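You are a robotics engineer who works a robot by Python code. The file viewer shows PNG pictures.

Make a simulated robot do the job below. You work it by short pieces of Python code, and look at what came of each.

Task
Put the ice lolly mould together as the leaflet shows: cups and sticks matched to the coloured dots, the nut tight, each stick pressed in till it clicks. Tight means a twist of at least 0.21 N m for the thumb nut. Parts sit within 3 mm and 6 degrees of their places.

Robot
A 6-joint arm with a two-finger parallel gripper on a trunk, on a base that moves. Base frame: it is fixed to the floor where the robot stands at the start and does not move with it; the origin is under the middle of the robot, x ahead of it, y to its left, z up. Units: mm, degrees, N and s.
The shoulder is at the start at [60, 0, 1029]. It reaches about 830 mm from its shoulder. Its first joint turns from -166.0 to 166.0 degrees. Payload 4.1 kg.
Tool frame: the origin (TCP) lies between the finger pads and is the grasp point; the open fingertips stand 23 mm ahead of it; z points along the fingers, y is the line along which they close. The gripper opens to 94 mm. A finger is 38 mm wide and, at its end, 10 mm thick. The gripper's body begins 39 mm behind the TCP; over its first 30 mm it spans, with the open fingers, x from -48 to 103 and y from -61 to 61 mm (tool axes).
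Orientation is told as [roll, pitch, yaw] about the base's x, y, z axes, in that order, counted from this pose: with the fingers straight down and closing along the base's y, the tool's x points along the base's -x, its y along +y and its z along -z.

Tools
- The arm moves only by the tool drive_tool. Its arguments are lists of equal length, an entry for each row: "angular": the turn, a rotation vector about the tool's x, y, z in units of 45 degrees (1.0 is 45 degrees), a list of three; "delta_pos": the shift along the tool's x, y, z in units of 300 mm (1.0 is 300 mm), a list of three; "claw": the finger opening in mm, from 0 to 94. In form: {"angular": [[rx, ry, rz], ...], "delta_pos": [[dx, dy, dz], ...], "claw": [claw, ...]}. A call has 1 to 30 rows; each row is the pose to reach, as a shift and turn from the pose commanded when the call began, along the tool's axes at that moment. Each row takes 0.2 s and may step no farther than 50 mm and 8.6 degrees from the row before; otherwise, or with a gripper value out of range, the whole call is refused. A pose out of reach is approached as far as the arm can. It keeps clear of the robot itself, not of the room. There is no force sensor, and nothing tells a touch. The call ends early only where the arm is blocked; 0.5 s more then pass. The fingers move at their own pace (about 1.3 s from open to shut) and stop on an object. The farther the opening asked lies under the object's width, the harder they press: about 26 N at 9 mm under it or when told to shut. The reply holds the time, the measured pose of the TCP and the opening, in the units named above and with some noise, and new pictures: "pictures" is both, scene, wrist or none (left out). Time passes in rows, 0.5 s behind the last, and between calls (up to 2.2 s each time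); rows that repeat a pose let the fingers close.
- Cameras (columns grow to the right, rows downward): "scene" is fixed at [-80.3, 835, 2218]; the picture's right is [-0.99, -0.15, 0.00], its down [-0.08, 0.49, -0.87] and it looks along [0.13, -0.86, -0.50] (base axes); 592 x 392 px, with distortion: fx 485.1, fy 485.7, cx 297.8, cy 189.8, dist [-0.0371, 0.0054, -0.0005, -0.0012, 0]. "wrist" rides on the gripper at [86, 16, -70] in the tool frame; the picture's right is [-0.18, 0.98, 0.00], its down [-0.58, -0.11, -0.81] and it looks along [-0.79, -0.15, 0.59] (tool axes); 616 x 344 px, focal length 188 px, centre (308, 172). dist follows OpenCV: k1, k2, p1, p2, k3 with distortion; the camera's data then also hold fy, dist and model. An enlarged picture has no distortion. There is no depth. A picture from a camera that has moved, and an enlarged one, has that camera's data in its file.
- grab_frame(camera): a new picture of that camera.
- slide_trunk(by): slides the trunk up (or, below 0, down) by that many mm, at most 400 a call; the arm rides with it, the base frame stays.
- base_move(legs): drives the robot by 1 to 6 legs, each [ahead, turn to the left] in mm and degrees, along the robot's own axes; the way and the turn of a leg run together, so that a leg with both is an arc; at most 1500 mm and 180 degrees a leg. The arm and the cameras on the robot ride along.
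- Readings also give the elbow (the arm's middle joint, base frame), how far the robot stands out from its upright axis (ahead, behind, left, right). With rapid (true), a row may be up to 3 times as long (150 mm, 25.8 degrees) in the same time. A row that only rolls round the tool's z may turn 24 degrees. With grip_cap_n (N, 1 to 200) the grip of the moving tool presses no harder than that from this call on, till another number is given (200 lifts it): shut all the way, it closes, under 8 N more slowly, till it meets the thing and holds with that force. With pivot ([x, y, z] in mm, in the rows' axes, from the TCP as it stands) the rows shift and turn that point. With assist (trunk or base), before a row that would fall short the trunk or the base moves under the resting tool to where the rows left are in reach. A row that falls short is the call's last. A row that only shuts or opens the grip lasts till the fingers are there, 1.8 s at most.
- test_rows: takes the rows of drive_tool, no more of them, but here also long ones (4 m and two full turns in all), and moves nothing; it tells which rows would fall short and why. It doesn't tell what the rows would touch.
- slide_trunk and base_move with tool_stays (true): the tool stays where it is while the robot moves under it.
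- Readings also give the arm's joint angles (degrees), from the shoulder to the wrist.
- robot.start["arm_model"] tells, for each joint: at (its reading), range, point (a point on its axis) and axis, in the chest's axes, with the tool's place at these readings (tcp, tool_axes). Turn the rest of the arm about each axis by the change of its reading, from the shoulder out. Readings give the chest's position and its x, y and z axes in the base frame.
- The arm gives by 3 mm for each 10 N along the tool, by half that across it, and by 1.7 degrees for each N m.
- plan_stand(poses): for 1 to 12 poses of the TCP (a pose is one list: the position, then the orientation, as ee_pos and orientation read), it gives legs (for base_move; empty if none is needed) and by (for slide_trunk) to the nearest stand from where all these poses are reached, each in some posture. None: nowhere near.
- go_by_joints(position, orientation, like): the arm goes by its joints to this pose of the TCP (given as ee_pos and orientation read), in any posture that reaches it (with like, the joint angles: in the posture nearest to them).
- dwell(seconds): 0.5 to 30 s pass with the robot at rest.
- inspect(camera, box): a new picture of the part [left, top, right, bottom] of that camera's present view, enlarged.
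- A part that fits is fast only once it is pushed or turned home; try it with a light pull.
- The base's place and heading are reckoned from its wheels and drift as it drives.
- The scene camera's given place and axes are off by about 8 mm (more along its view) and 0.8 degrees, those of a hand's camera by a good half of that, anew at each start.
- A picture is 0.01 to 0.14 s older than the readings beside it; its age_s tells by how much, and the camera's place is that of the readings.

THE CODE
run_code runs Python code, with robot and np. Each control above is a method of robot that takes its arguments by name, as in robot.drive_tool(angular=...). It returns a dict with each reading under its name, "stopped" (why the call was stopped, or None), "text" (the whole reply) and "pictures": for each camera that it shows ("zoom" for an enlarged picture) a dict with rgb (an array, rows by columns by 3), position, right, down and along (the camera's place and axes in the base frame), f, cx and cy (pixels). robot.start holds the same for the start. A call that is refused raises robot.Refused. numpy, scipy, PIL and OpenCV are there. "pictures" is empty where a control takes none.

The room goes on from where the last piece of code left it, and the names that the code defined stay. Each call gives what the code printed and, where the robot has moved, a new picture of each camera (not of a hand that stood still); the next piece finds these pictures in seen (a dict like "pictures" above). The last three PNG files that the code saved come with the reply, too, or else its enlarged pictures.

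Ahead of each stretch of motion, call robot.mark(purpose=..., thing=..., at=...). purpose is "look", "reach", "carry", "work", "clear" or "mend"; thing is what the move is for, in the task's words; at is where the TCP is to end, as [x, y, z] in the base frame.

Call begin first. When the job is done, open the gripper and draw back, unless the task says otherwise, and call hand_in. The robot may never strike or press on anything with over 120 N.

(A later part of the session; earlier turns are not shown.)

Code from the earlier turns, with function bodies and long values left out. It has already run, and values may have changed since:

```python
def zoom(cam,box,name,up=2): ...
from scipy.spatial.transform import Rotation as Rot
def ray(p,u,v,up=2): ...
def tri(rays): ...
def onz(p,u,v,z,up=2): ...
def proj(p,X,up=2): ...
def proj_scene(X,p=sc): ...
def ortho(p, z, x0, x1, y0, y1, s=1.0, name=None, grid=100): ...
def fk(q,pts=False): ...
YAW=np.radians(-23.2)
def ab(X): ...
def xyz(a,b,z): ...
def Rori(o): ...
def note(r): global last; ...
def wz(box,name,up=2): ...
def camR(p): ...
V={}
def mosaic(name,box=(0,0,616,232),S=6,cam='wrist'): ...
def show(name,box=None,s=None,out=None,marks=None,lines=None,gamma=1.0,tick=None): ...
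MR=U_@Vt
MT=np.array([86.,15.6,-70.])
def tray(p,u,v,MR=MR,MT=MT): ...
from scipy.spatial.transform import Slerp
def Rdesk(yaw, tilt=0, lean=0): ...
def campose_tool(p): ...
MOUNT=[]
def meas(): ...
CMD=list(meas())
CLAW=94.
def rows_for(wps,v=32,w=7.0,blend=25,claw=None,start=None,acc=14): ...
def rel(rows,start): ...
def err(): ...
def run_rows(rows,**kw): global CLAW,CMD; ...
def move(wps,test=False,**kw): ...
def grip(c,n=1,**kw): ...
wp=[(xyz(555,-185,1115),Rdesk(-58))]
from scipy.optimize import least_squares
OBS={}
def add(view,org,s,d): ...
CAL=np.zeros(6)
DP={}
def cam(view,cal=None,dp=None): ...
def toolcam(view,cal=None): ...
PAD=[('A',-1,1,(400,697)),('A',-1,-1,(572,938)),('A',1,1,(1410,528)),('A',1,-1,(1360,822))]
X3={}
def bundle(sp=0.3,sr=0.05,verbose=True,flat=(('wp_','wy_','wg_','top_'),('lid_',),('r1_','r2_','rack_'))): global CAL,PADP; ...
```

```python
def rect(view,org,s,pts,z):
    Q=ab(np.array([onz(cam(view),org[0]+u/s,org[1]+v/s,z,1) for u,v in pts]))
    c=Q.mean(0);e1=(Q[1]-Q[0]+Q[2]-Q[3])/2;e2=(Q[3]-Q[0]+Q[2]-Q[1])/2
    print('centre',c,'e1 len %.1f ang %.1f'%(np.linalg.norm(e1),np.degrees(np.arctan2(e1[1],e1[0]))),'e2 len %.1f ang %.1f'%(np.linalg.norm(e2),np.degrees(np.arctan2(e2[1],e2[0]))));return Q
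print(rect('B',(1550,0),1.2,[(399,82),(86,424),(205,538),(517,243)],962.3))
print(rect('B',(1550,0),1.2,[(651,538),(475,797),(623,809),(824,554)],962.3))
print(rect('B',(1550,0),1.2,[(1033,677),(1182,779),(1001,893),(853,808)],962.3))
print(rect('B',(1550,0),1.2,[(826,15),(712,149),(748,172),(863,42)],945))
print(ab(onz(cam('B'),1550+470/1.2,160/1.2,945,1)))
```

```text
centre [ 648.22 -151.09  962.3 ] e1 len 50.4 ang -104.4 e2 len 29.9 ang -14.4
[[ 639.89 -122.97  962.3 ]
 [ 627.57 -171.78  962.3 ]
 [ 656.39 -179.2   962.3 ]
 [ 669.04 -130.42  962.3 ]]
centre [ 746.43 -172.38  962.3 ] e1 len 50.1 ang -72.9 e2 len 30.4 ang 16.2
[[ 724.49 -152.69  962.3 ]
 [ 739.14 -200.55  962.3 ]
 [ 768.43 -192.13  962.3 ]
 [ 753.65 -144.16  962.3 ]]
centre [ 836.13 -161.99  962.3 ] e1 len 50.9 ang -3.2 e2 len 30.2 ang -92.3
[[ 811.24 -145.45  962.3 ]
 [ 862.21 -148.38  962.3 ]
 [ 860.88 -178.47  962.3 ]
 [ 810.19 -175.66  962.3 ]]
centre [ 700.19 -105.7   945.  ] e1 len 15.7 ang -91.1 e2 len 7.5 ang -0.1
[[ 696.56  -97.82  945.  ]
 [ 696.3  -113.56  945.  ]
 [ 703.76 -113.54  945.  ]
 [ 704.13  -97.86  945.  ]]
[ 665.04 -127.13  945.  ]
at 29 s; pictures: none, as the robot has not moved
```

```python
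robot.mark(purpose='reach',thing='green cup',at=xyz(648,-151,975).tolist())
move([(xyz(648,-151,1035),Rdesk(-104.4),dict(claw=52))])
mosaic('C',(60,0,560,205));show('C',(0,0,1500,1230),s=0.8,out='C1');show('C',(1500,0,3000,1230),s=0.8,out='C2')
```

```text
t 31.6 pos [535.3, -393.8, 1034.6] ab [ 647.15 -151.08 1034.6 ] ori [-0.2, 0.1, -127.7] gap 51.8 q [-8.7, 19.7, 0.0, 93.4, 0.1, 67.1, 114.1] stopped None
["joints allow a turn about the tool's z of: [50.0, -280.0]"]
meas ab [ 647.62 -150.72 1036.33] err [-0.38  0.28  1.33] [ 0.01  0.07 -0.02]
shown C origin (0, 0) scale 0.8
shown C origin (1500, 0) scale 0.8
at 32 s; pictures: scene, wrist, C1.png, C2.png
```

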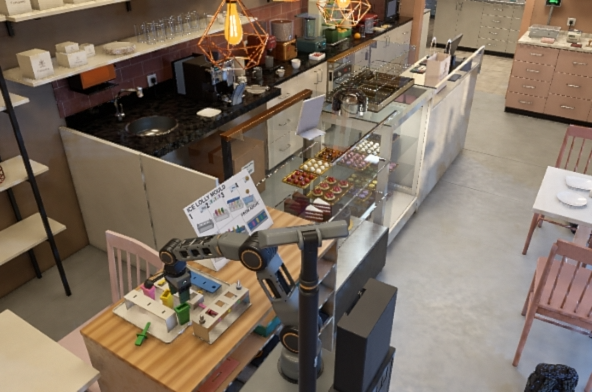

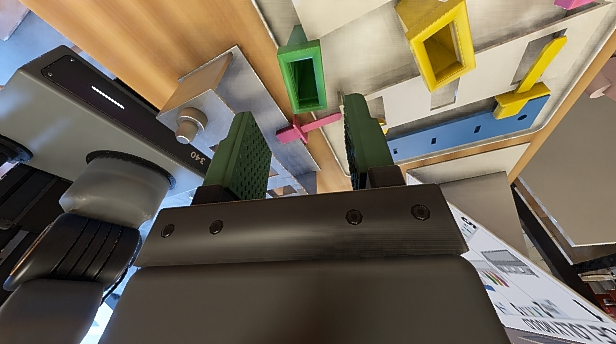

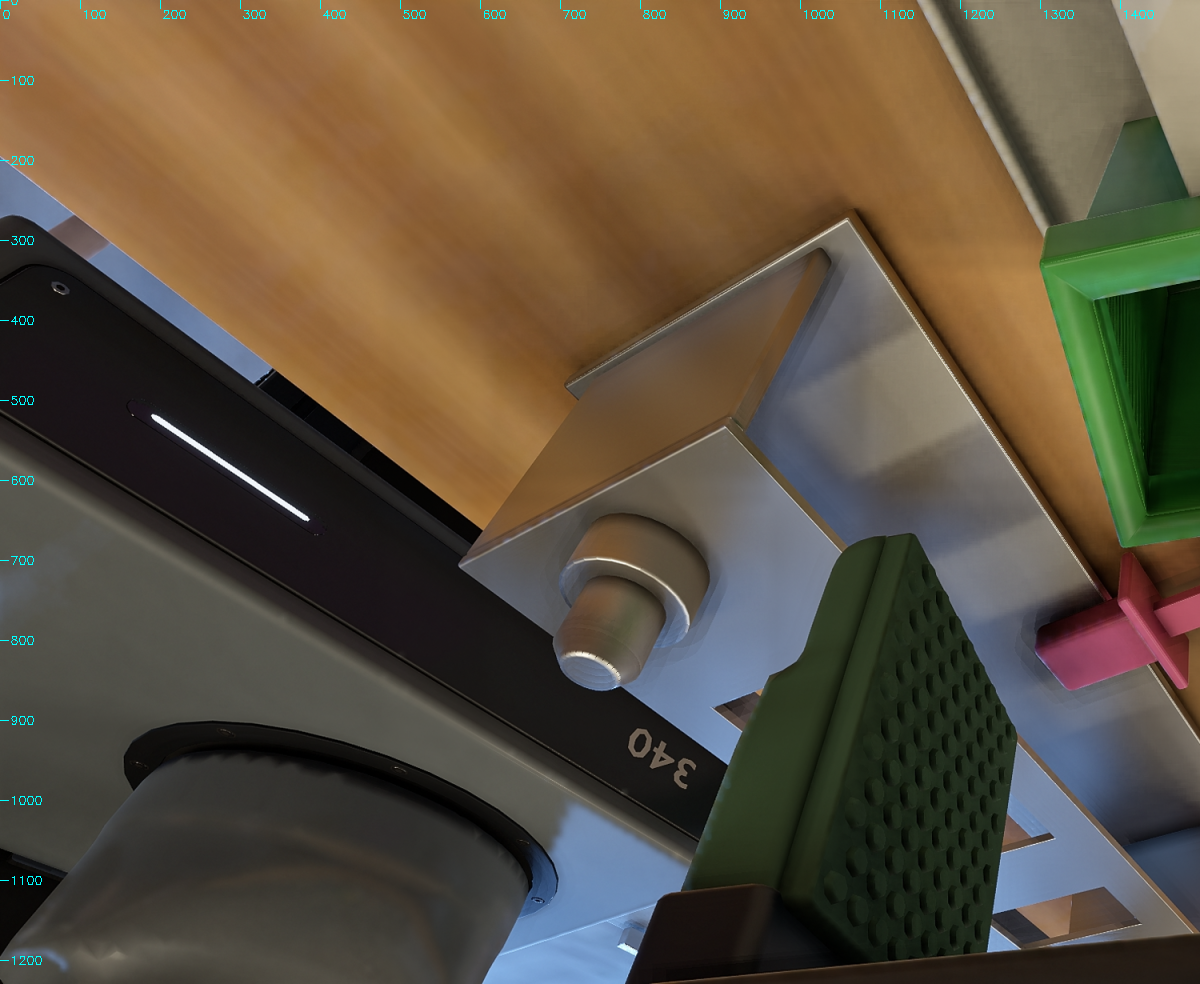

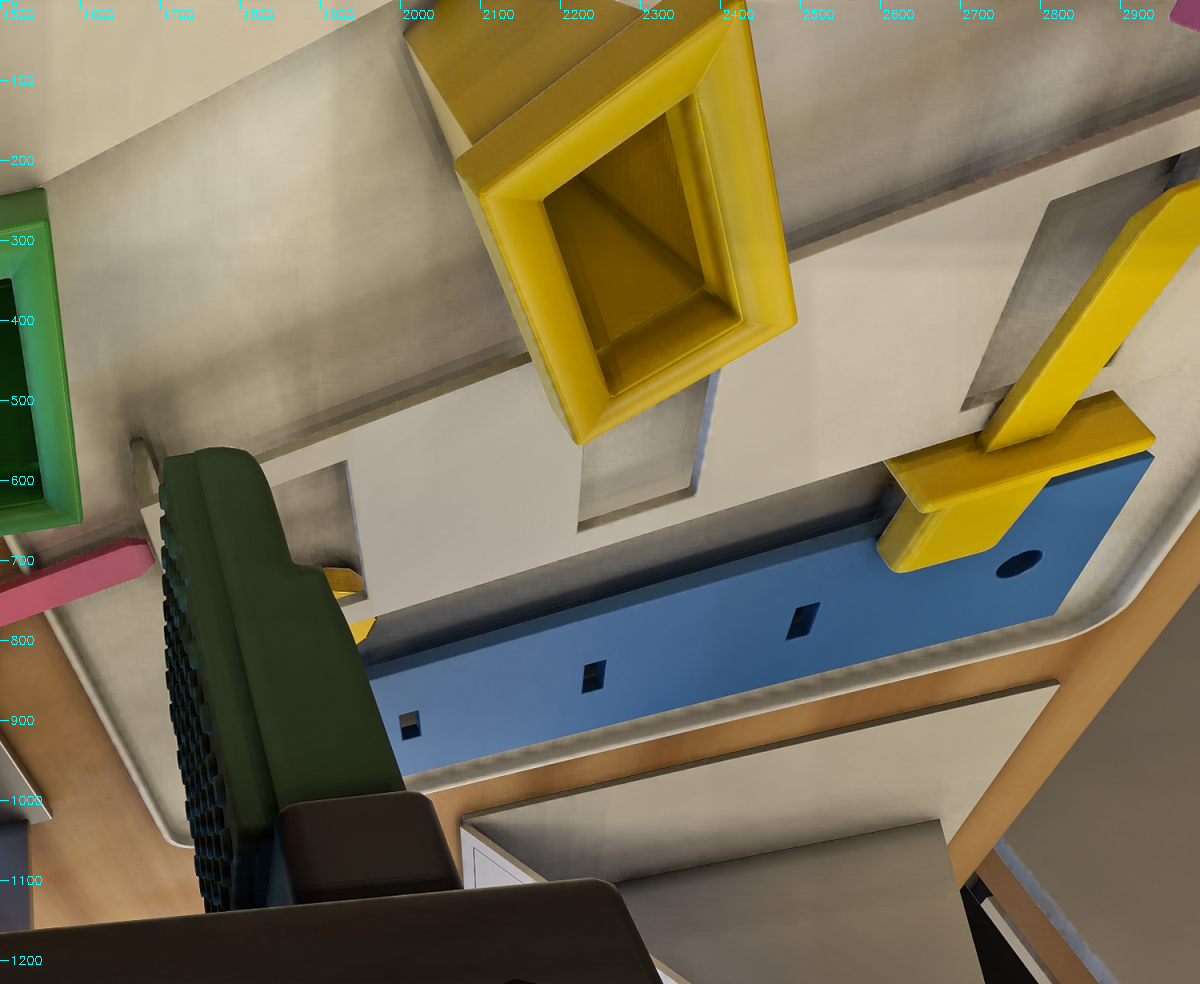

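```python
add('C',(0,0),0.8,dict(top_fl=(459,566),top_bl=(730,428),peg=(590,669),wp_fl=(712,707),wy_br=(1054,838),wg_bl=(1104,887),wg_br=(1141,923),base_bl=(848,218),base_fl=(567,385),gc_fl=(1041,264),gc_fr=(1122,547)))
add('C',(1500,0),0.8,dict(gc_bl=(47,219),gc_br=(82,523),yc_fl=(481,194),yc_fr=(580,445),yc_br=(797,324),lid_s1=(410,724),lid_s2=(594,676),lid_s3=(803,621),lid_small=(1019,564),lid_br=(1055,614),lid_bl=(1154,456),
 r1_bl=(347,461),r1_br=(367,599),r2_fr=(577,532),r2_br=(697,493),ptip=(150,549)))
add('A',(450,50),1,dict(base_fl=(738,54),base_bl=(853,365)))
add('B',(1550,0),1.2,dict(gc_fl=(399,82),gc_fr=(86,424),gc_bl=(517,243),yc_fl=(651,538),yc_fr=(475,797)))
PAD+=[('C',-1,1,(913/0.8,533/0.8)),('C',-1,-1,(1017/0.8,737/0.8)),('C',1,1,(1500+164/0.8,456/0.8))]
del OBS['lid_fl']['A']
bundle(flat=(('wp_','wy_','wg_','top_'),('lid_',),('r1_','r2_','rack_'),('gc_','yc_','pc_')))
```

```text
A rms 0.88 dp [ 0.    0.01  0.03 -0.07  0.02 -0.04] bad [('top_bl', [-2.3, 3.2]), ('ytip', [-0.9, 3.4])]
B rms 0.64 dp [-0.01 -0.03 -0.08  0.15  0.    0.07] bad []
C rms 0.63 dp [ 0.02  0.03  0.04 -0.08 -0.02 -0.03] bad [('ptip', [1.3, 3.2])]
CAL [-0.11 -0.66  0.02 -8.23  2.63  0.95] sd [0.07 0.07 0.15 0.97 0.4  1.27] pad [-1.02 18.43 22.98  0.77] [1.24 0.31 0.69 0.46]
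wp_fr [ 517.1  -199.27  959.52] [0.37 0.54 1.41]
wp_fl [ 517.61 -173.66  959.43] [0.38 0.58 1.4 ]
wp_bl [ 562.67 -174.26  959.41] [0.34 0.58 1.41]
wp_br [ 562.4  -200.04  959.33] [0.33 0.54 1.41]
wy_fr [ 515.87 -253.08  959.35] [0.38 0.49 1.41]
wy_fl [ 516.5  -227.36  959.54] [0.38 0.51 1.41]
wy_bl [ 562.25 -228.09  959.38] [0.34 0.51 1.41]
wy_br [ 561.63 -253.4   959.55] [0.36 0.45 1.4 ]
wg_fr [ 515.24 -306.51  959.51] [0.44 0.53 1.41]
wg_fl [ 515.57 -281.16  959.5 ] [0.41 0.5  1.41]
wg_bl [ 561.27 -281.93  959.44] [0.38 0.45 1.41]
wg_br [ 560.87 -307.23  959.32] [0.41 0.47 1.4 ]
top_fr [ 501.7  -356.72  959.33] [0.53 0.64 1.42]
top_fl [ 505.42 -123.25  959.38] [0.47 0.71 1.39]
top_bl [ 576.71 -124.77  959.21] [0.44 0.71 1.41]
top_br [ 572.84 -357.82  959.41] [0.5  0.66 1.42]
stud [ 537.44 -342.8   996.31] [0.47 0.8  1.48]
peg [ 540.74 -138.17  989.63] [0.42 0.67 1.36]
lid_fr [ 652.74 -370.54  902.88] [0.76 0.9  1.57]
lid_br [ 889.96 -372.26  903.11] [1.37 1.26 1.57]
lid_bl [ 889.92 -317.08  902.96] [1.34 1.13 1.57]
lid_big [ 667.31 -342.74  903.07] [0.65 0.8  1.57]
lid_s1 [ 716.3  -343.19  903.03] [0.75 0.76 1.55]
lid_s2 [ 770.26 -343.83  903.06] [0.91 0.86 1.55]
lid_s3 [ 824.23 -344.38  903.09] [1.1  1.03 1.56]
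lid_small [ 873.16 -344.86  903.06] [1.29 1.14 1.57]
r1_fr [ 682.69 -268.25  915.97] [0.62 0.67 1.53]
r1_fl [ 683.17 -223.81  915.95] [0.6  0.64 1.53]
r1_bl [ 708.46 -224.12  915.83] [0.63 0.64 1.51]
r1_br [ 707.91 -268.5   915.91] [0.64 0.61 1.5 ]
r2_fr [ 757.66 -268.79  915.83] [0.81 0.75 1.51]
r2_br [ 782.96 -268.47  915.85] [0.9  0.8  1.52]
rack_fr [ 661.23 -275.58  915.87] [0.56 0.64 1.52]
rack_fl [ 660.08 -215.52  915.96] [0.52 0.63 1.53]
rack_bl [ 878.37 -217.86  915.9 ] [1.42 1.02 1.53]
nut [ 696.21 -288.25  902.46] [0.92 1.43 2.19]
gc_br [ 656.68 -180.23  963.39] [0.44 0.59 1.41]
yc_br [ 767.53 -193.09  963.59] [0.82 0.73 1.43]
pc_br [ 859.48 -179.74  963.47] [1.4  0.95 1.44]
ptip [ 657.71 -244.52  896.5 ] [0.52 0.6  1.65]
ytip [ 852.52 -224.85  924.97] [3.38 2.92 3.55]
gbot_fr [ 636.87 -166.68  886.47] [0.64 0.78 2.  ]
base_bl [ 585.03 -122.78  888.39] [0.44 0.71 1.54]
base_fl [ 496.53 -121.71  887.44] [0.49 0.71 1.51]
gc_fl [ 640.5  -124.24  963.43] [0.43 0.73 1.42]
gc_fr [ 627.73 -172.5   963.56] [0.38 0.6  1.42]
gc_bl [ 669.58 -131.66  963.29] [0.49 0.72 1.42]
yc_fl [ 724.43 -153.95  963.49] [0.66 0.72 1.43]
yc_fr [ 738.78 -201.61  963.54] [0.71 0.67 1.42]
at 32 s; pictures: none, as the robot has not moved
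```

```python
print(ab(onz(cam('C'),1045/0.8,226/0.8,951.4,1)))
robot.mark(purpose='reach',thing='green cup',at=xyz(648.6,-152.2,976.4).tolist())
move([(xyz(648.9,-152.4,975.4),Rdesk(-104.85),dict(claw=48,v=20))])
grip(20)
mosaic('Cg',(230,60,400,200));show('Cg')
```

```text
[ 640.23 -123.81  951.4 ]
t 33.3 pos [536.7, -395.8, 973.7] ab [ 649.22 -152.37  973.7 ] ori [-0.1, 0.1, -128.2] gap 47.8 q [-8.4, 23.9, 0.0, 98.1, 0.0, 58.1, 114.3] stopped None
["joints allow a turn about the tool's z of: [50.0, -280.0]"]
meas ab [ 648.62 -152.46  975.34] err [-0.28 -0.06 -0.06] [-0.05  0.11 -0.05]
t 34.2 pos [536.8, -395.8, 973.6] ab [ 649.31 -152.33  973.6 ] ori [-0.1, 0.1, -128.2] gap 29.9 q [-8.4, 23.9, 0.0, 98.1, 0.0, 58.1, 114.3] stopped None
["joints allow a turn about the tool's z of: [50.0, -280.0]"]
meas ab [ 648.67 -152.34  975.25] err [-0.23  0.06 -0.15] [-0.06  0.1  -0.06]
shown Cg origin (0, 0) scale 1.0714
at 34 s; pictures: scene, wrist, Cg.png
```

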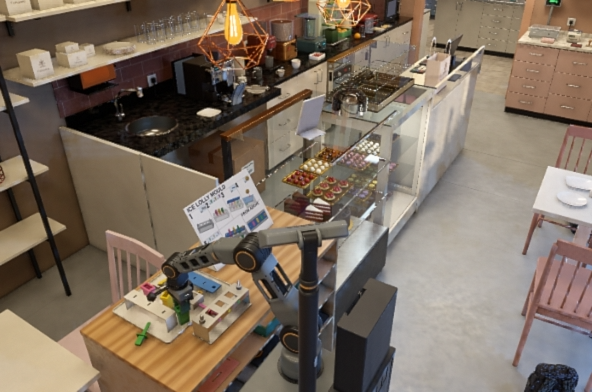

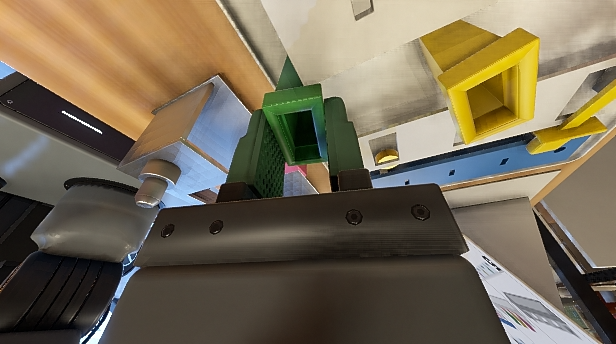

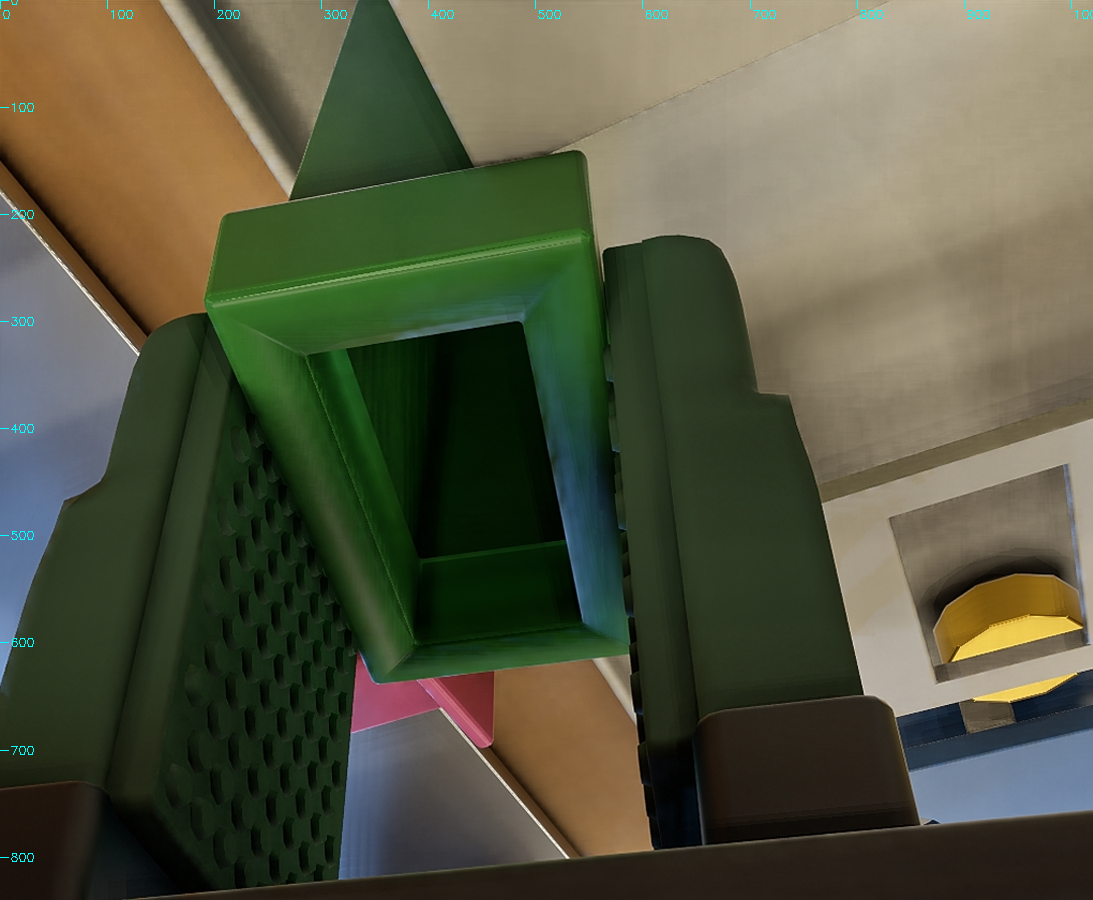

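```python
def fitpose(c,model,uv,x0,prior=None):
    model=np.array(model,float);uv=np.array(uv,float)
    def f(x):
        e=(proj(c,model@Rot.from_rotvec(x[:3],degrees=True).as_matrix().T+x[3:],1)-uv).ravel()
        return e if prior is None else np.r_[e,(x-x0)/prior]
    s=least_squares(f,np.array(x0,float));print('pose',s.x,'res',np.abs(s.fun[:uv.size]).max().round(1));return s.x
s=1.0714
fitpose(toolcam('Cg'),[(25,-15,0),(25,15,0),(-25,15,0),(-25,-15,0),(25,-15,12),(25,15,12)],np.array([(204,303),(589,231),(632,656),(371,685),(221,213),(584,148)])/s,[0,0,0,0,0,12])
print([m[0] for m in MOUNT])
Wc={k:np.mean([ab(X3[f'w{k}_{c}']) for c in('fl','fr','bl','br')],0) for k in 'pyg'};print(Wc)
d=Wc['g']-Wc['p'];print('frame yaw',np.degrees(np.arctan2(d[1],d[0]))+90)
d=ab(X3['stud'])-ab(X3['peg']);print('frame yaw',np.degrees(np.arctan2(d[1],d[0]))+90,np.linalg.norm(d[:2]))
```

```text
pose [ 1.5  -0.25  1.36  0.53 -0.17 12.29] res 6.3
[array([ 85.69,  14.73, -70.3 ]), array([ 86.62,  15.68, -71.6 ]), array([ 86.  ,  14.89, -71.38]), array([ 86.07,  14.82, -71.38])]
{'p': array([ 539.95, -186.81,  959.43]), 'y': array([ 539.06, -240.48,  959.46]), 'g': array([ 538.24, -294.21,  959.44])}
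frame yaw -0.9120008837652165
frame yaw -0.922572583409206 204.65959294738354
at 34 s; pictures: none, as the robot has not moved
```

```python
FY=-0.92
robot.mark(purpose='carry',thing='green cup',at=xyz(538.2,-294.2,983.7).tolist())
wp=[(xyz(648.6,-152.4,1045),Rdesk(-104.85)),(xyz(630,-175,1075),Rdesk(-88)),(xyz(545,-287,1075),Rdesk(-6)),(xyz(538.7,-294.2,1060),Rdesk(FY)),(xyz(538.7,-294.2,1003),Rdesk(FY),dict(v=18))]
move(wp,test=True)
move(wp)
mosaic('D',(60,0,560,205));show('D',(300,0,1700,1230),s=0.8,out='D1');show('D',(1500,0,3000,1230),s=0.8,out='D2')
```

```text
22 rows; every row is in reach
t 39.1 pos [379.2, -481.9, 1001.6] ab [ 538.38 -293.55 1001.6 ] ori [-0.1, 0.0, -24.1] gap 29.9 q [11.7, 3.4, 0.0, 120.9, -0.1, 55.7, -9.9] stopped None
["joints allow a turn about the tool's z of: [180.0, -160.0]"]
meas ab [ 537.61 -292.9  1001.98] err [-1.09  1.3  -1.02] [-0.11  0.04  0.15]
shown D origin (300, 0) scale 0.8
shown D origin (1500, 0) scale 0.8
at 39 s; pictures: scene, wrist, D1.png, D2.png
```

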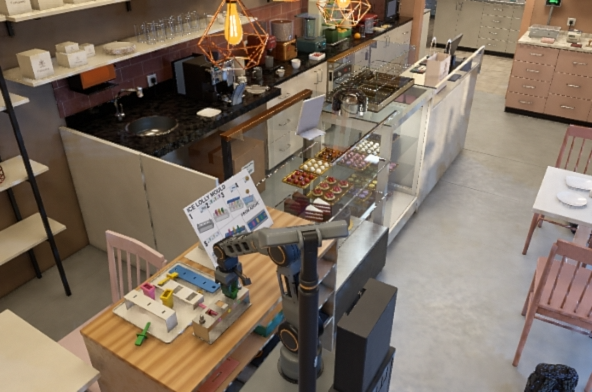

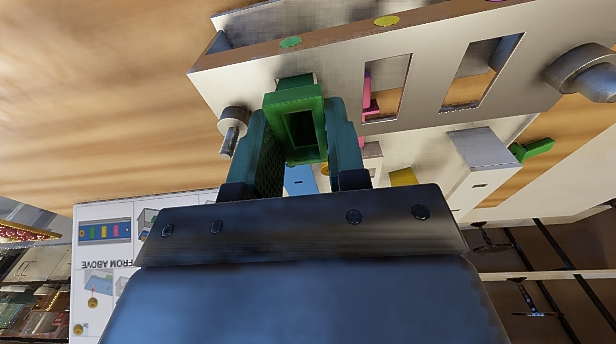

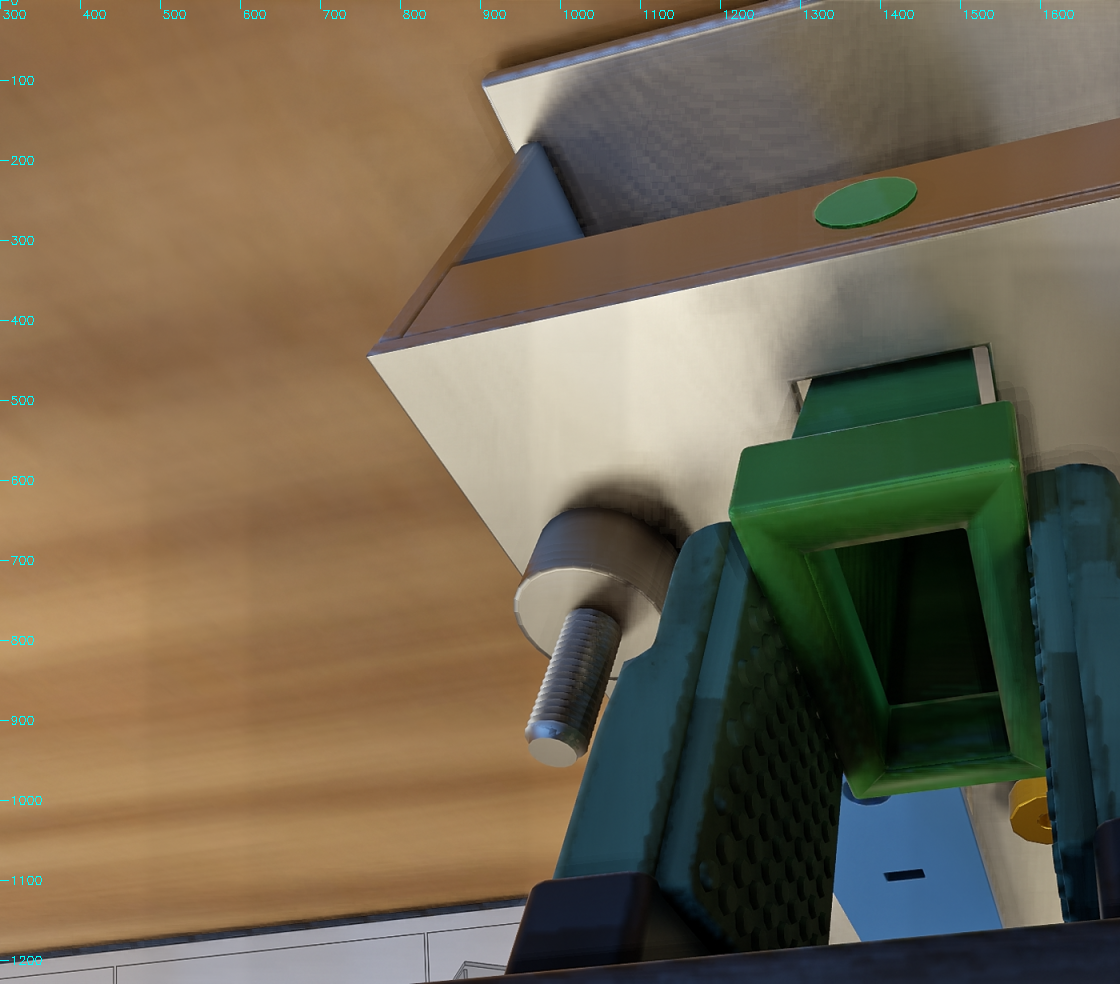

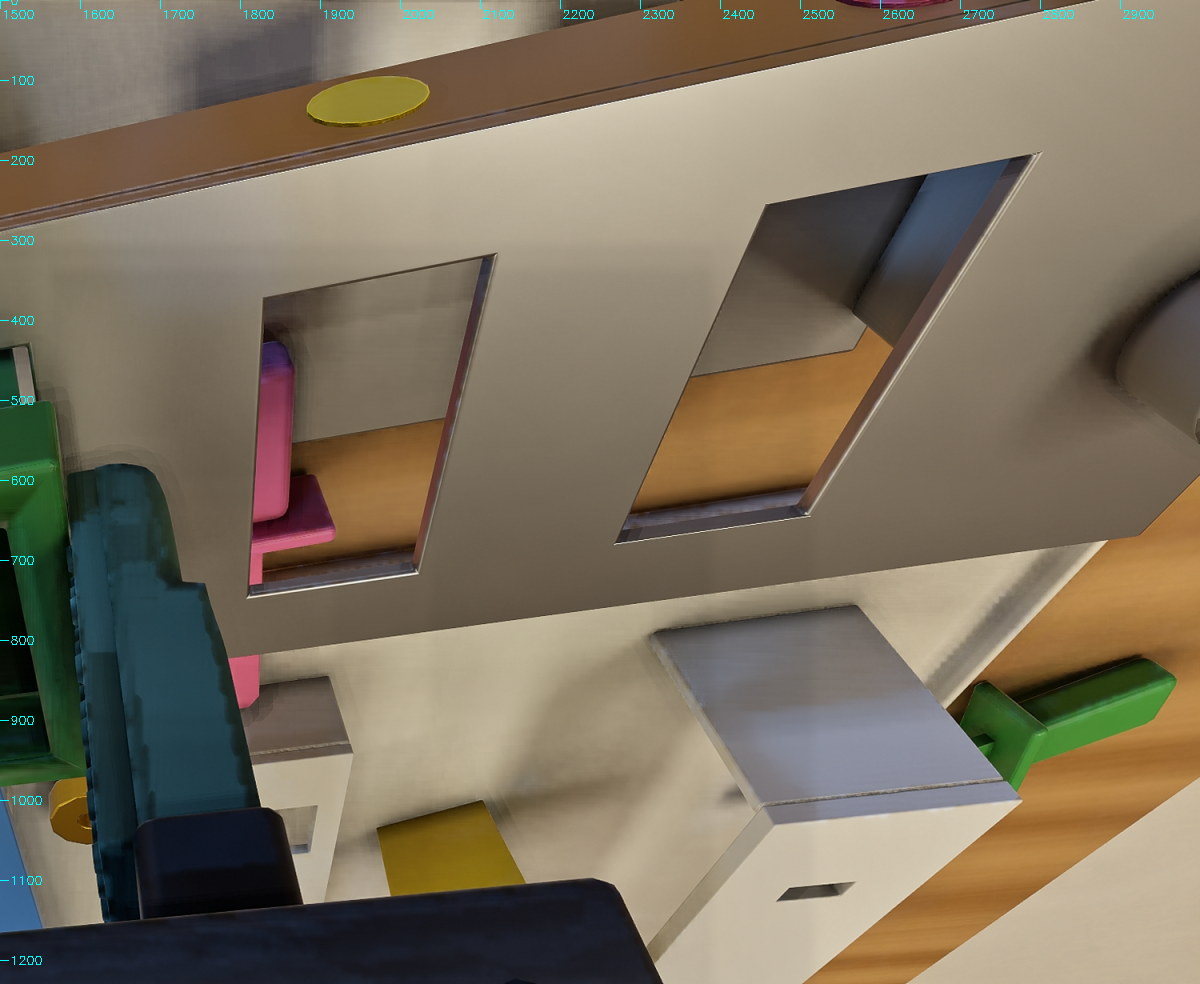

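```python
add('D',(300,0),0.8,dict(top_fr=(367,356),wg_fr=(789,380),wg_fl=(991,343),stud=(553,752),lid_s1=(904,875)))
add('D',(1500,0),0.8,dict(wy_fr=(263,297),wy_fl=(497,253),wy_bl=(418,574),wy_br=(247,598),wp_fr=(766,204),wp_fl=(1042,152),wp_bl=(809,517),wp_br=(614,544),top_bl=(1139,536),rack_fl=(353,754),h1=(816,892),hold_fr=(775,824),hold_fl=(1021,801)))
add('B',(1550,0),1.2,dict(h1=(786,94)))
FLAT=(('wp_','wy_','wg_','top_'),('lid_',),('r1_','r2_','rack_'),('gc_','yc_','pc_'))
bundle(flat=FLAT,verbose=False)
def status():
    global Wc
    Wc={k:np.mean([ab(X3[f'w{k}_{c}']) for c in('fl','fr','bl','br')],0) for k in 'pyg'};print(Wc)
    for n in('stud','peg','h1','nut'):print(n,ab(X3[n]))
status()
print(ab(onz(cam('D'),1500+775/.8,824/.8,X3['h1'][2],1)),ab(onz(cam('D'),1500+1021/.8,801/.8,X3['h1'][2],1)))
```

```text
A rms 0.85 dp [ 0.01 -0.04  0.05  0.06  0.35 -0.11] bad [('ytip', [-0.9, 3.5])]
B rms 0.78 dp [-0.   -0.05 -0.07  0.17  0.07 -0.05] bad [('rack_fl', [0.9, 3.7]), ('ptip', [1.1, -2.5])]
C rms 0.77 dp [ 0.06  0.05  0.05 -0.23  0.09 -0.16] bad [('top_bl', [-3.1, -0.6]), ('ptip', [1.3, 3.2])]
D rms 0.4 dp [-0.01  0.01 -0.03 -0.01 -0.71  0.37] bad []
CAL [-0.14 -0.6   0.04 -7.7   2.41  1.5 ] sd [0.05 0.06 0.12 0.6  0.34 1.22] pad [ 0.17 18.28 22.97  0.51] [1.02 0.3  0.69 0.44]
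{'p': array([ 539.52, -186.33,  958.16]), 'y': array([ 538.57, -240.02,  958.27]), 'g': array([ 537.72, -293.64,  958.31])}
stud [ 536.88 -342.07  995.13]
peg [ 540.25 -137.53  988.66]
h1 [ 696.46 -106.2   949.98]
nut [ 696.03 -287.81  901.05]
[ 660.63 -131.26  949.98] [661.95 -81.94 949.98]
at 39 s; pictures: none, as the robot has not moved
```

```python
move([(xyz(539.2,-294.2,983.3),Rdesk(FY),dict(v=10))])
mosaic('D2',(230,60,400,200));show('D2')
```

```text
t 40.2 pos [379.0, -482.1, 984.1] ab [ 538.27 -293.81  984.1 ] ori [-0.1, 0.0, -24.1] gap 29.9 q [11.6, 5.3, 0.0, 122.3, -0.1, 52.4, -9.8] stopped None
["joints allow a turn about the tool's z of: [180.0, -160.0]"]
meas ab [ 538.93 -291.56  983.44] err [-0.27  2.64  0.14] [-0.08  0.12  0.18]
shown D2 origin (0, 0) scale 1.0714
at 40 s; pictures: scene, wrist, D2.png
```

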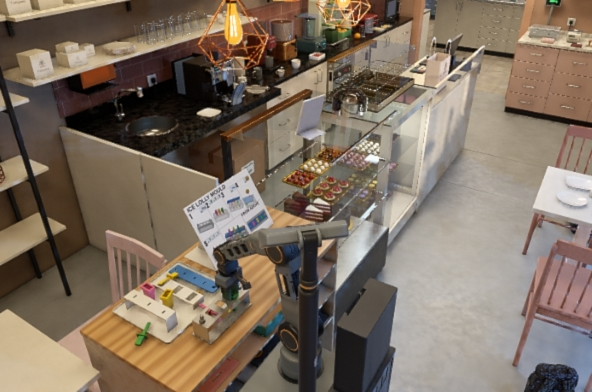

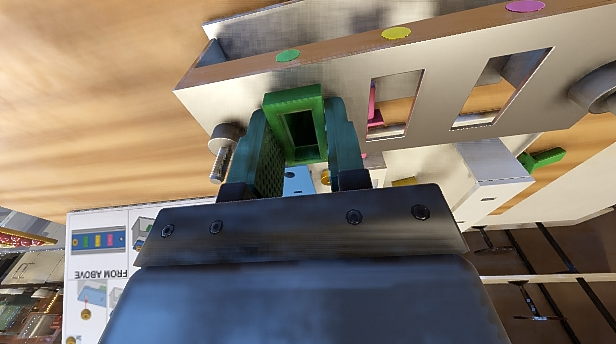

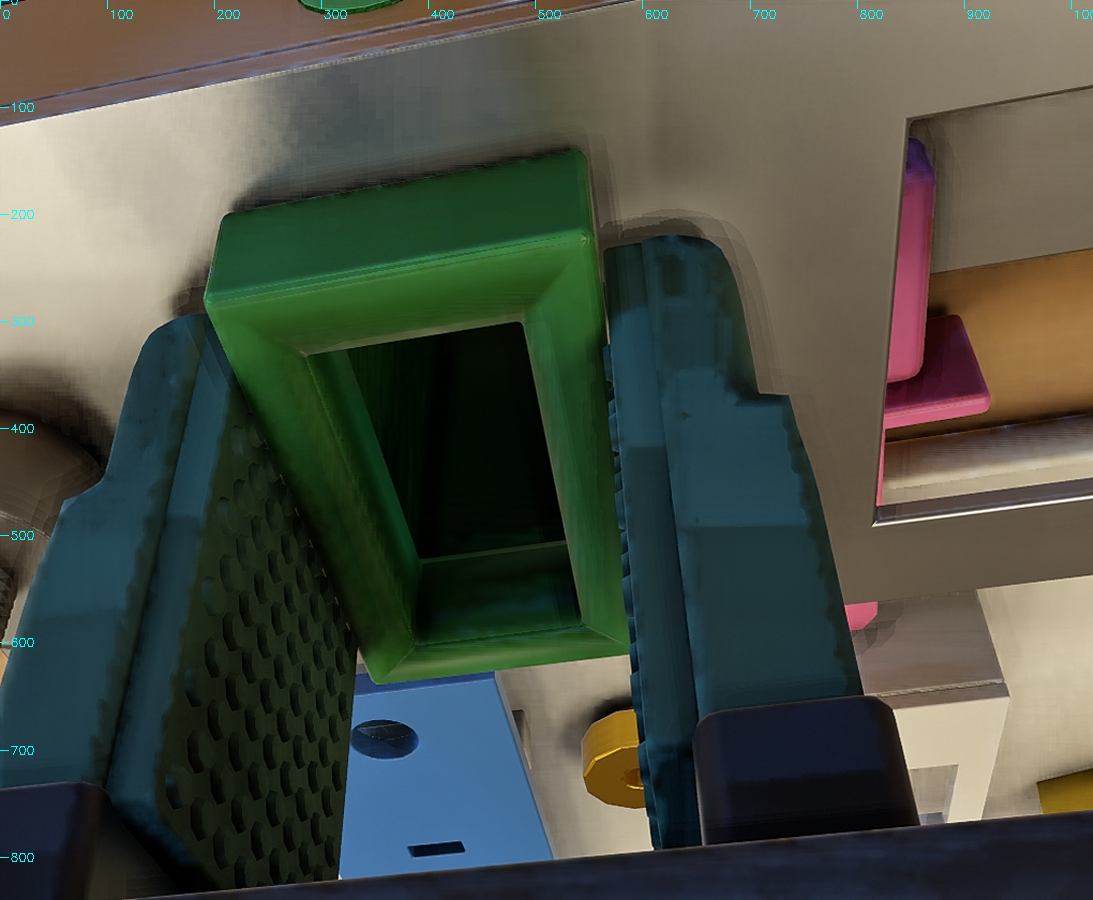

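```python
s=1.0714
c=cam('D2')
for n,q in [('wy_fr',(906,118)),('wy_br',(871,527)),('rack_fl',(1009,698)),('lid_big',(385,740)),('lid_s1',(437,849))]:
    print(n,ab(onz(c,q[0]/s,q[1]/s,X3[n][2],1))-ab(X3[n]))
for v in 'ABCD':
    P,R=campose_tool(V[v]);print(v,ab(P),ab(P+DP[v][3:]),ab(V[v]['ee'][0]))
```

```text
wy_fr [0.41 1.72 0.  ]
wy_br [0.37 1.59 0.  ]
rack_fl [0.23 1.55 0.  ]
lid_big [0.59 2.63 0.  ]
lid_s1 [-0.06  2.57  0.  ]
A [ 448.74 -166.91 1167.4 ] [ 448.66 -166.56 1167.28] [ 449.05 -166.35 1166.9 ]
B [ 554.97 -184.8  1115.75] [ 555.1  -184.67 1115.7 ] [ 555.34 -184.12 1115.4 ]
C [ 647.62 -150.72 1036.33] [ 647.37 -150.73 1036.17] [ 647.15 -151.08 1034.6 ]
D [ 537.61 -292.9  1001.98] [ 537.88 -293.56 1002.35] [ 538.38 -293.55 1001.6 ]
at 40 s; pictures: none, as the robot has not moved
```

```python
for v,c_ in dict(B=(555,-185,1115),C=(648,-151,1035),D=(538.7,-294.2,1003),Cg=(648.9,-152.4,975.4),D2=(539.2,-294.2,983.3)).items(): V[v]['cmd']=xyz(*c_)
_ct=campose_tool
def campose_tool(p):
    P,R=_ct(p)
    if 'ee' in p and p.get('cam')=='wrist':
        L=[P,np.array(p['ee'][0])]+([p['cmd']] if p.get('cmd') is not None else [])
        P=np.mean(L,0)
    return P,R
_mos=mosaic
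def mosaic(name,*a,free=True,**k):
    d=_mos(name,*a,**k);d['cmd']=CMD[0].copy() if free else None;d['cmdR']=CMD[1].copy();return d
bundle(sp=0.45,sr=0.08,flat=FLAT,verbose=False);status()
print([(n,ab(X3[n])) for n in X3 if n.startswith(('yc_','pc_'))])
yc=(ab(X3['yc_fl'])+ab(X3['yc_br']))/2;print(yc)
robot.mark(purpose='clear',thing='green cup',at=xyz(539,-294,1015).tolist())
grip(42)
robot.mark(purpose='reach',thing='yellow cup',at=xyz(yc[0],yc[1],975).tolist())
move([(xyz(539.2,-294.2,1020),Rdesk(FY)),(xyz(570,-276,1040),Rdesk(-12),dict(claw=50)),(xyz(yc[0],yc[1],1035),Rdesk(-73.3))])
mosaic('E',(60,0,560,205));show('E',(0,0,1500,1230),s=0.8,out='E1');show('E',(1200,0,2700,1230),s=0.8,out='E2')
```

```text
A rms 0.84 dp [ 0.   -0.03  0.05  0.02  0.17 -0.12] bad [('ytip', [-0.9, 3.6])]
B rms 0.78 dp [-0.02 -0.05 -0.08  0.16 -0.18  0.  ] bad [('rack_fl', [0.9, 3.8]), ('ptip', [1.1, -2.6])]
C rms 0.78 dp [ 0.04  0.05  0.06 -0.12  0.16  0.34] bad [('top_bl', [-3.1, -0.6]), ('ptip', [1.3, 3.3])]
D rms 0.4 dp [-0.01  0.04 -0.05 -0.06 -0.15 -0.21] bad []
CAL [-0.11 -0.61  0.04 -7.19  2.59  1.11] sd [0.06 0.07 0.14 0.77 0.38 1.25] pad [ 0.31 18.37 22.98  0.68] [1.14 0.31 0.69 0.45]
{'p': array([ 539.57, -186.15,  957.86]), 'y': array([ 538.62, -239.95,  957.97]), 'g': array([ 537.76, -293.7 ,  958.01])}
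stud [ 536.93 -342.26  994.98]
peg [ 540.27 -137.31  988.37]
h1 [ 696.85 -105.91  949.54]
nut [ 696.32 -287.85  900.69]
[('yc_br', array([ 767.88, -192.38,  962.13])), ('pc_br', array([ 860.05, -179.01,  962.06])), ('yc_fl', array([ 724.63, -153.11,  962.07])), ('yc_fr', array([ 739.01, -200.92,  962.1 ]))]
[ 746.25 -172.75  962.1 ]
t 40.9 pos [378.9, -482.1, 983.9] ab [ 538.18 -293.85  983.9 ] ori [-0.1, 0.0, -24.1] gap 42.1 q [11.6, 5.3, 0.0, 122.3, -0.1, 52.4, -9.8] stopped None
["joints allow a turn about the tool's z of: [180.0, -160.0]"]
meas ab [ 538.78 -291.52  983.22] err [-0.42  2.68 -0.08] [-0.09  0.14  0.18]
t 44.0 pos [618.9, -451.3, 1034.6] ab [ 746.64 -171.   1034.6 ] ori [-0.1, 0.0, -96.4] gap 49.9 q [-4.8, 38.2, 0.0, 64.7, 0.0, 77.2, 79.0] stopped None
["joints allow a turn about the tool's z of: [90.0, -250.0]"]
meas ab [ 745.83 -172.17 1035.05] err [-0.42  0.57  0.05] [0.09 0.11 0.07]
shown E origin (0, 0) scale 0.8
shown E origin (1200, 0) scale 0.8
at 44 s; pictures: scene, wrist, E1.png, E2.png
```

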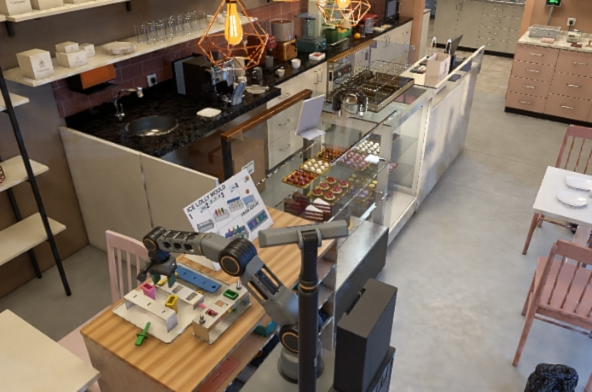

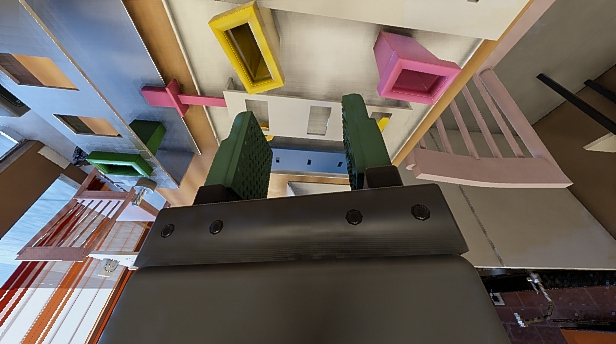

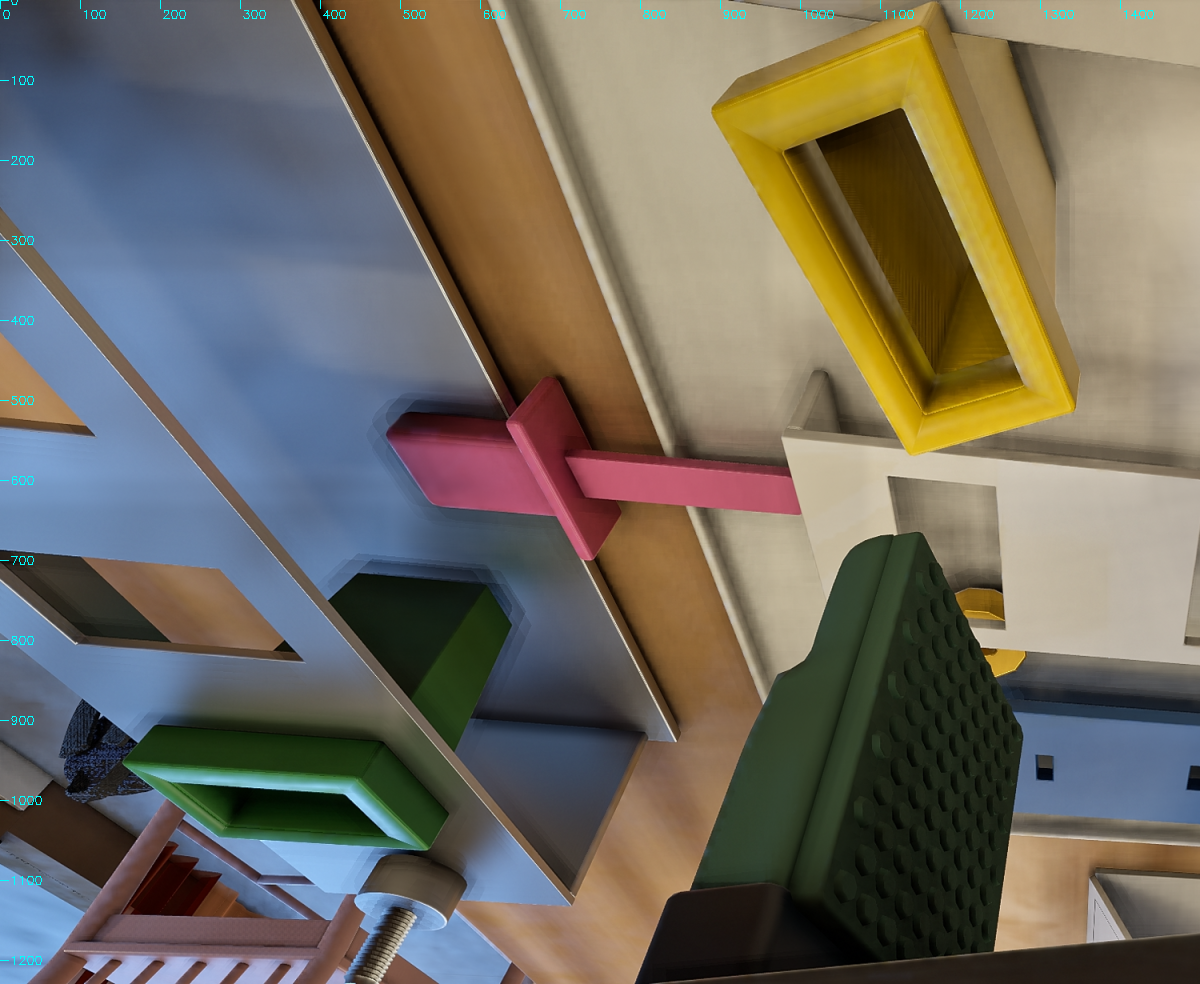

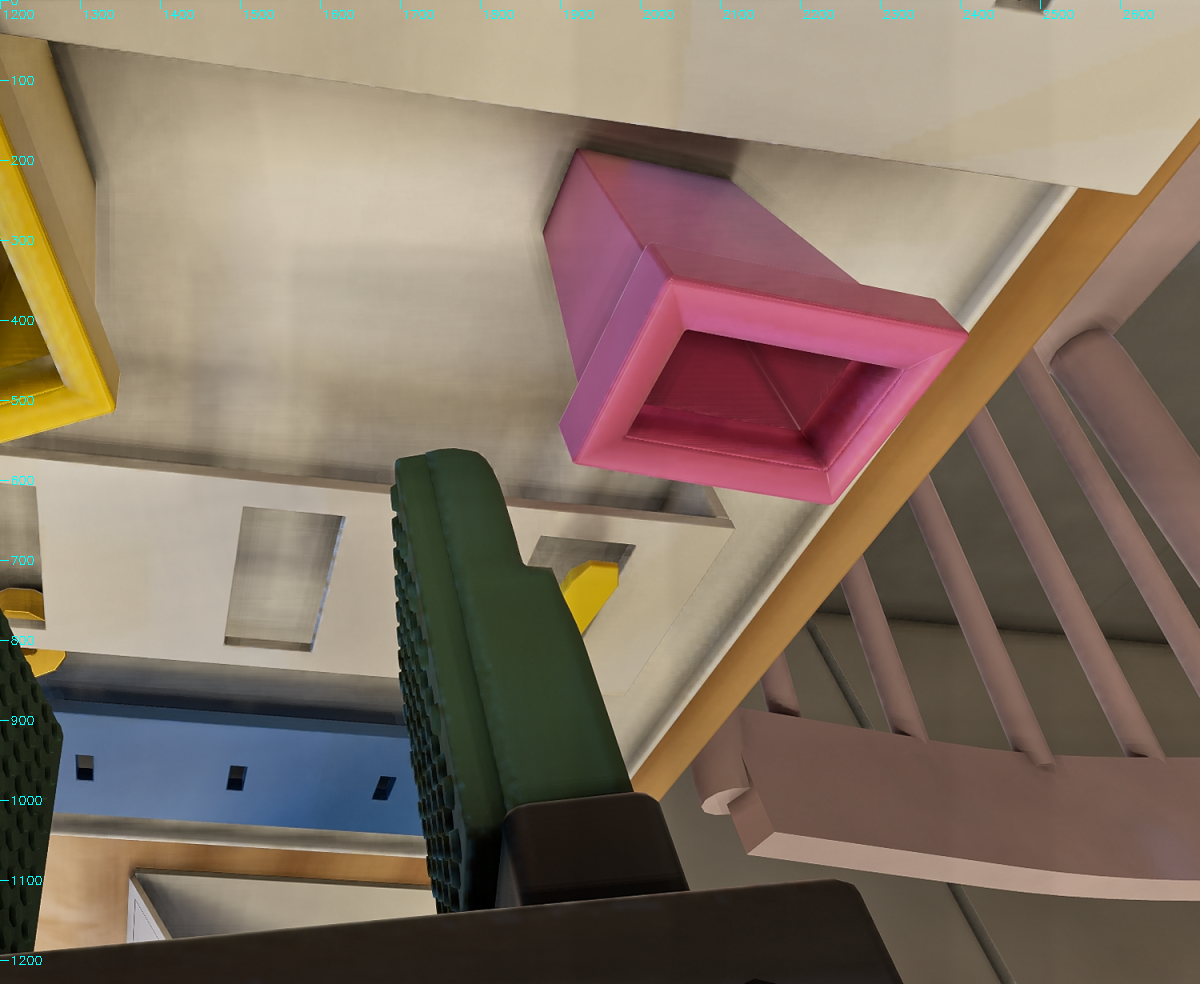

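```python
print(rect('E',(0,0),0.8,[(711,109),(913,455),(1076,411),(922,27)],962.1))
print(rect('E',(1200,0),0.8,[(670,279),(970,333),(833,504),(573,462)],962.1))
for n,q in [('rack_fl',(782,436)),('r1_fl',(888,476)),('r1_bl',(997,487)),('lid_s1',(1044,767)),('wy_br',(303,661)),('wp_br',(95,436)),('top_br',(573,905))]:
    print(n,ab(onz(cam('E'),q[0]/.8,q[1]/.8,X3[n][2],1))-ab(X3[n]))
print('B bottom',[ab(onz(cam('B'),1550+u/1.2,v/1.2,885,1)) for u,v in[(491,386),(398,556)]])
print('D bottom',[ab(onz(cam('D'),1500+u/.8,v/.8,885,1)) for u,v in[(483,800),(377,828)]])
print('E bottom',[ab(onz(cam('E'),u/.8,v/.8,885,1)) for u,v in[(1007,40),(1056,180)]])
print(rect('Cg',(0,0),1,[(1,1),(2,1),(2,2),(1,2)],962)[0:0])
mosaic('S2',(125,265,225,335),cam='scene');show('S2',s=2)
```

```text
centre [ 708.05 -155.4   962.1 ] e1 len 50.2 ang -68.1 e2 len 29.8 ang 21.4
[[ 684.79 -137.63  962.1 ]
 [ 703.56 -184.07  962.1 ]
 [ 731.23 -173.29  962.1 ]
 [ 712.63 -126.62  962.1 ]]
centre [ 835.5  -160.92  962.1 ] e1 len 49.9 ang -3.3 e2 len 30.1 ang -93.5
[[ 811.63 -144.64  962.1 ]
 [ 861.19 -147.18  962.1 ]
 [ 859.6  -177.49  962.1 ]
 [ 809.59 -174.35  962.1 ]]
rack_fl [1.45 1.74 0.  ]
r1_fl [0.95 1.76 0.  ]
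r1_bl [0.79 1.72 0.  ]
lid_s1 [-0.21  1.82  0.  ]
wy_br [0.96 2.14 0.  ]
wp_br [0.49 1.55 0.  ]
top_br [2.24 2.89 0.  ]
B bottom [array([ 733.88, -158.52,  885.  ]), array([ 743.49, -191.8 ,  885.  ])]
D bottom [array([ 732.29, -158.93,  885.  ]), array([ 742.15, -191.91,  885.  ])]
E bottom [array([ 712.79, -146.03,  885.  ]), array([ 721.6, -167.8,  885. ])]
centre [643.24 -99.5  962.  ] e1 len 0.1 ang -25.7 e2 len 0.1 ang -134.2
[]
shown S2 origin (0, 0) scale 2
at 44 s; pictures: S2.png
```

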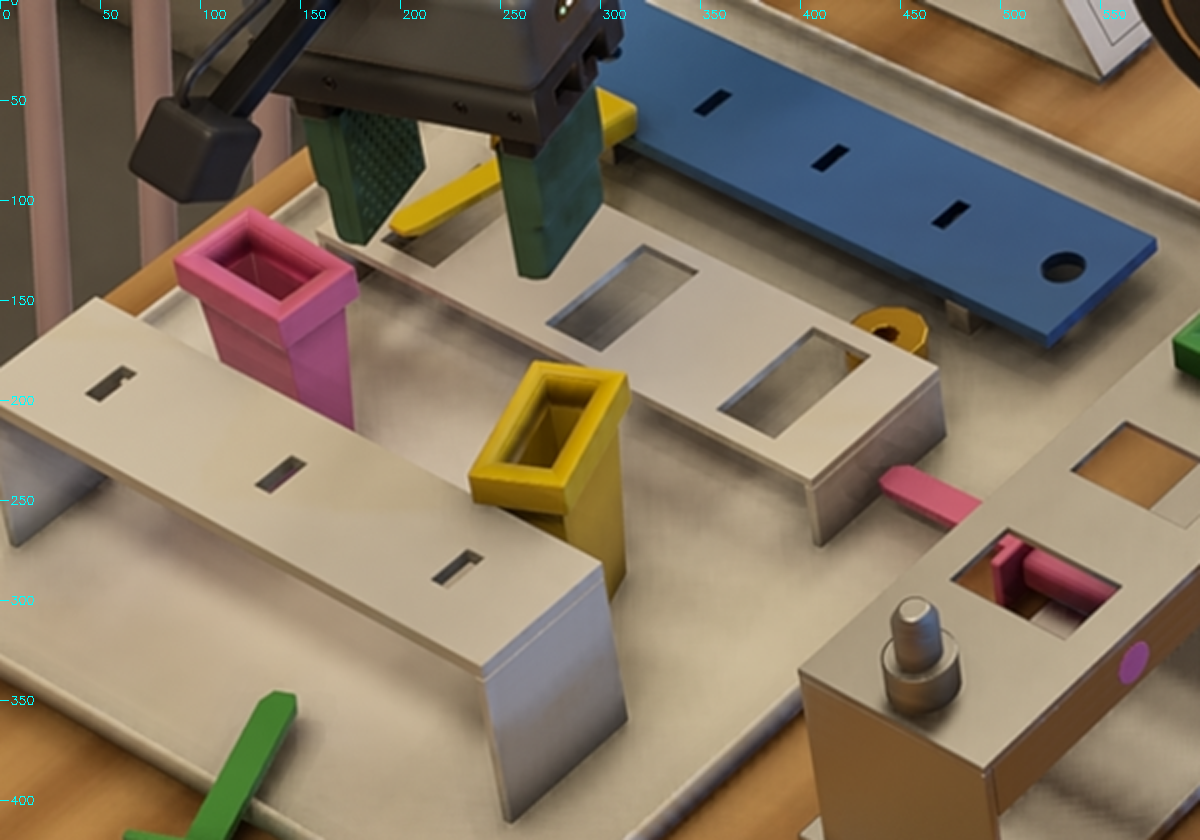

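```python
add('E',(0,0),0.8,dict(rack_fl=(782,436),r1_fl=(888,476),r1_bl=(997,487),r1_br=(1006,629),lid_s1=(1044,767),wy_br=(303,661),wy_fr=(77,644),wp_br=(95,436),base_br=(677,741)))
add('E',(1200,0),0.8,dict(pc_fl=(670,279),pc_bl=(970,333),pc_br=(833,504),pc_fr=(573,462),r2_fl=(242,506),r2_bl=(345,516),r2_br=(313,651),r2_fr=(223,645),lid_s2=(236,778),lid_s3=(384,788),rack_bl=(734,527),hold_br=(1138,195)))
add('B',(1550,0),1.2,dict(pc_fl=(1033,677),pc_fr=(853,808)))
bundle(sp=0.6,sr=0.08,flat=FLAT,verbose=False);status()
Q=rect('E',(0,0),0.8,[(711,109),(913,455),(1076,411),(922,27)],X3['pc_br'][2]);yc=Q.mean(0)
Qp=rect('E',(1200,0),0.8,[(670,279),(970,333),(833,504),(573,462)],X3['pc_br'][2]);pc=Qp.mean(0)
```

```text
A rms 0.84 dp [ 0.01 -0.02  0.06 -0.09  0.24 -0.09] bad [('ytip', [-0.9, 3.7])]
B rms 0.87 dp [ 0.01 -0.06 -0.06  0.19 -0.08 -0.02] bad [('rack_fl', [2.3, 4.1]), ('ptip', [0.9, -2.5])]
C rms 0.84 dp [0.04 0.08 0.02 0.11 0.48 0.11] bad [('top_bl', [-3.5, -0.6]), ('ptip', [1.4, 3.1])]
D rms 0.57 dp [ 0.    0.03 -0.02  0.11 -0.2  -0.41] bad []
E rms 0.71 dp [-0.01  0.01  0.01 -0.34 -0.44  0.41] bad []
CAL [-0.1  -0.6  -0.09 -7.04  2.39  1.21] sd [0.06 0.07 0.14 0.82 0.35 1.26] pad [ 0.5  18.38 22.97  0.62] [1.18 0.31 0.69 0.45]
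{'p': array([ 539.41, -186.01,  957.44]), 'y': array([ 538.66, -239.89,  957.44]), 'g': array([ 537.91, -293.7 ,  957.55])}
stud [ 537.24 -342.37  994.55]
peg [ 540.06 -137.08  987.91]
h1 [ 696.73 -105.25  949.1 ]
nut [ 696.77 -287.54  899.9 ]
centre [ 707.64 -156.26  961.7 ] e1 len 50.4 ang -68.0 e2 len 30.0 ang 21.6
centre [ 835.71 -161.46  961.7 ] e1 len 50.1 ang -3.1 e2 len 30.2 ang -93.3
at 44 s; pictures: none, as the robot has not moved
```

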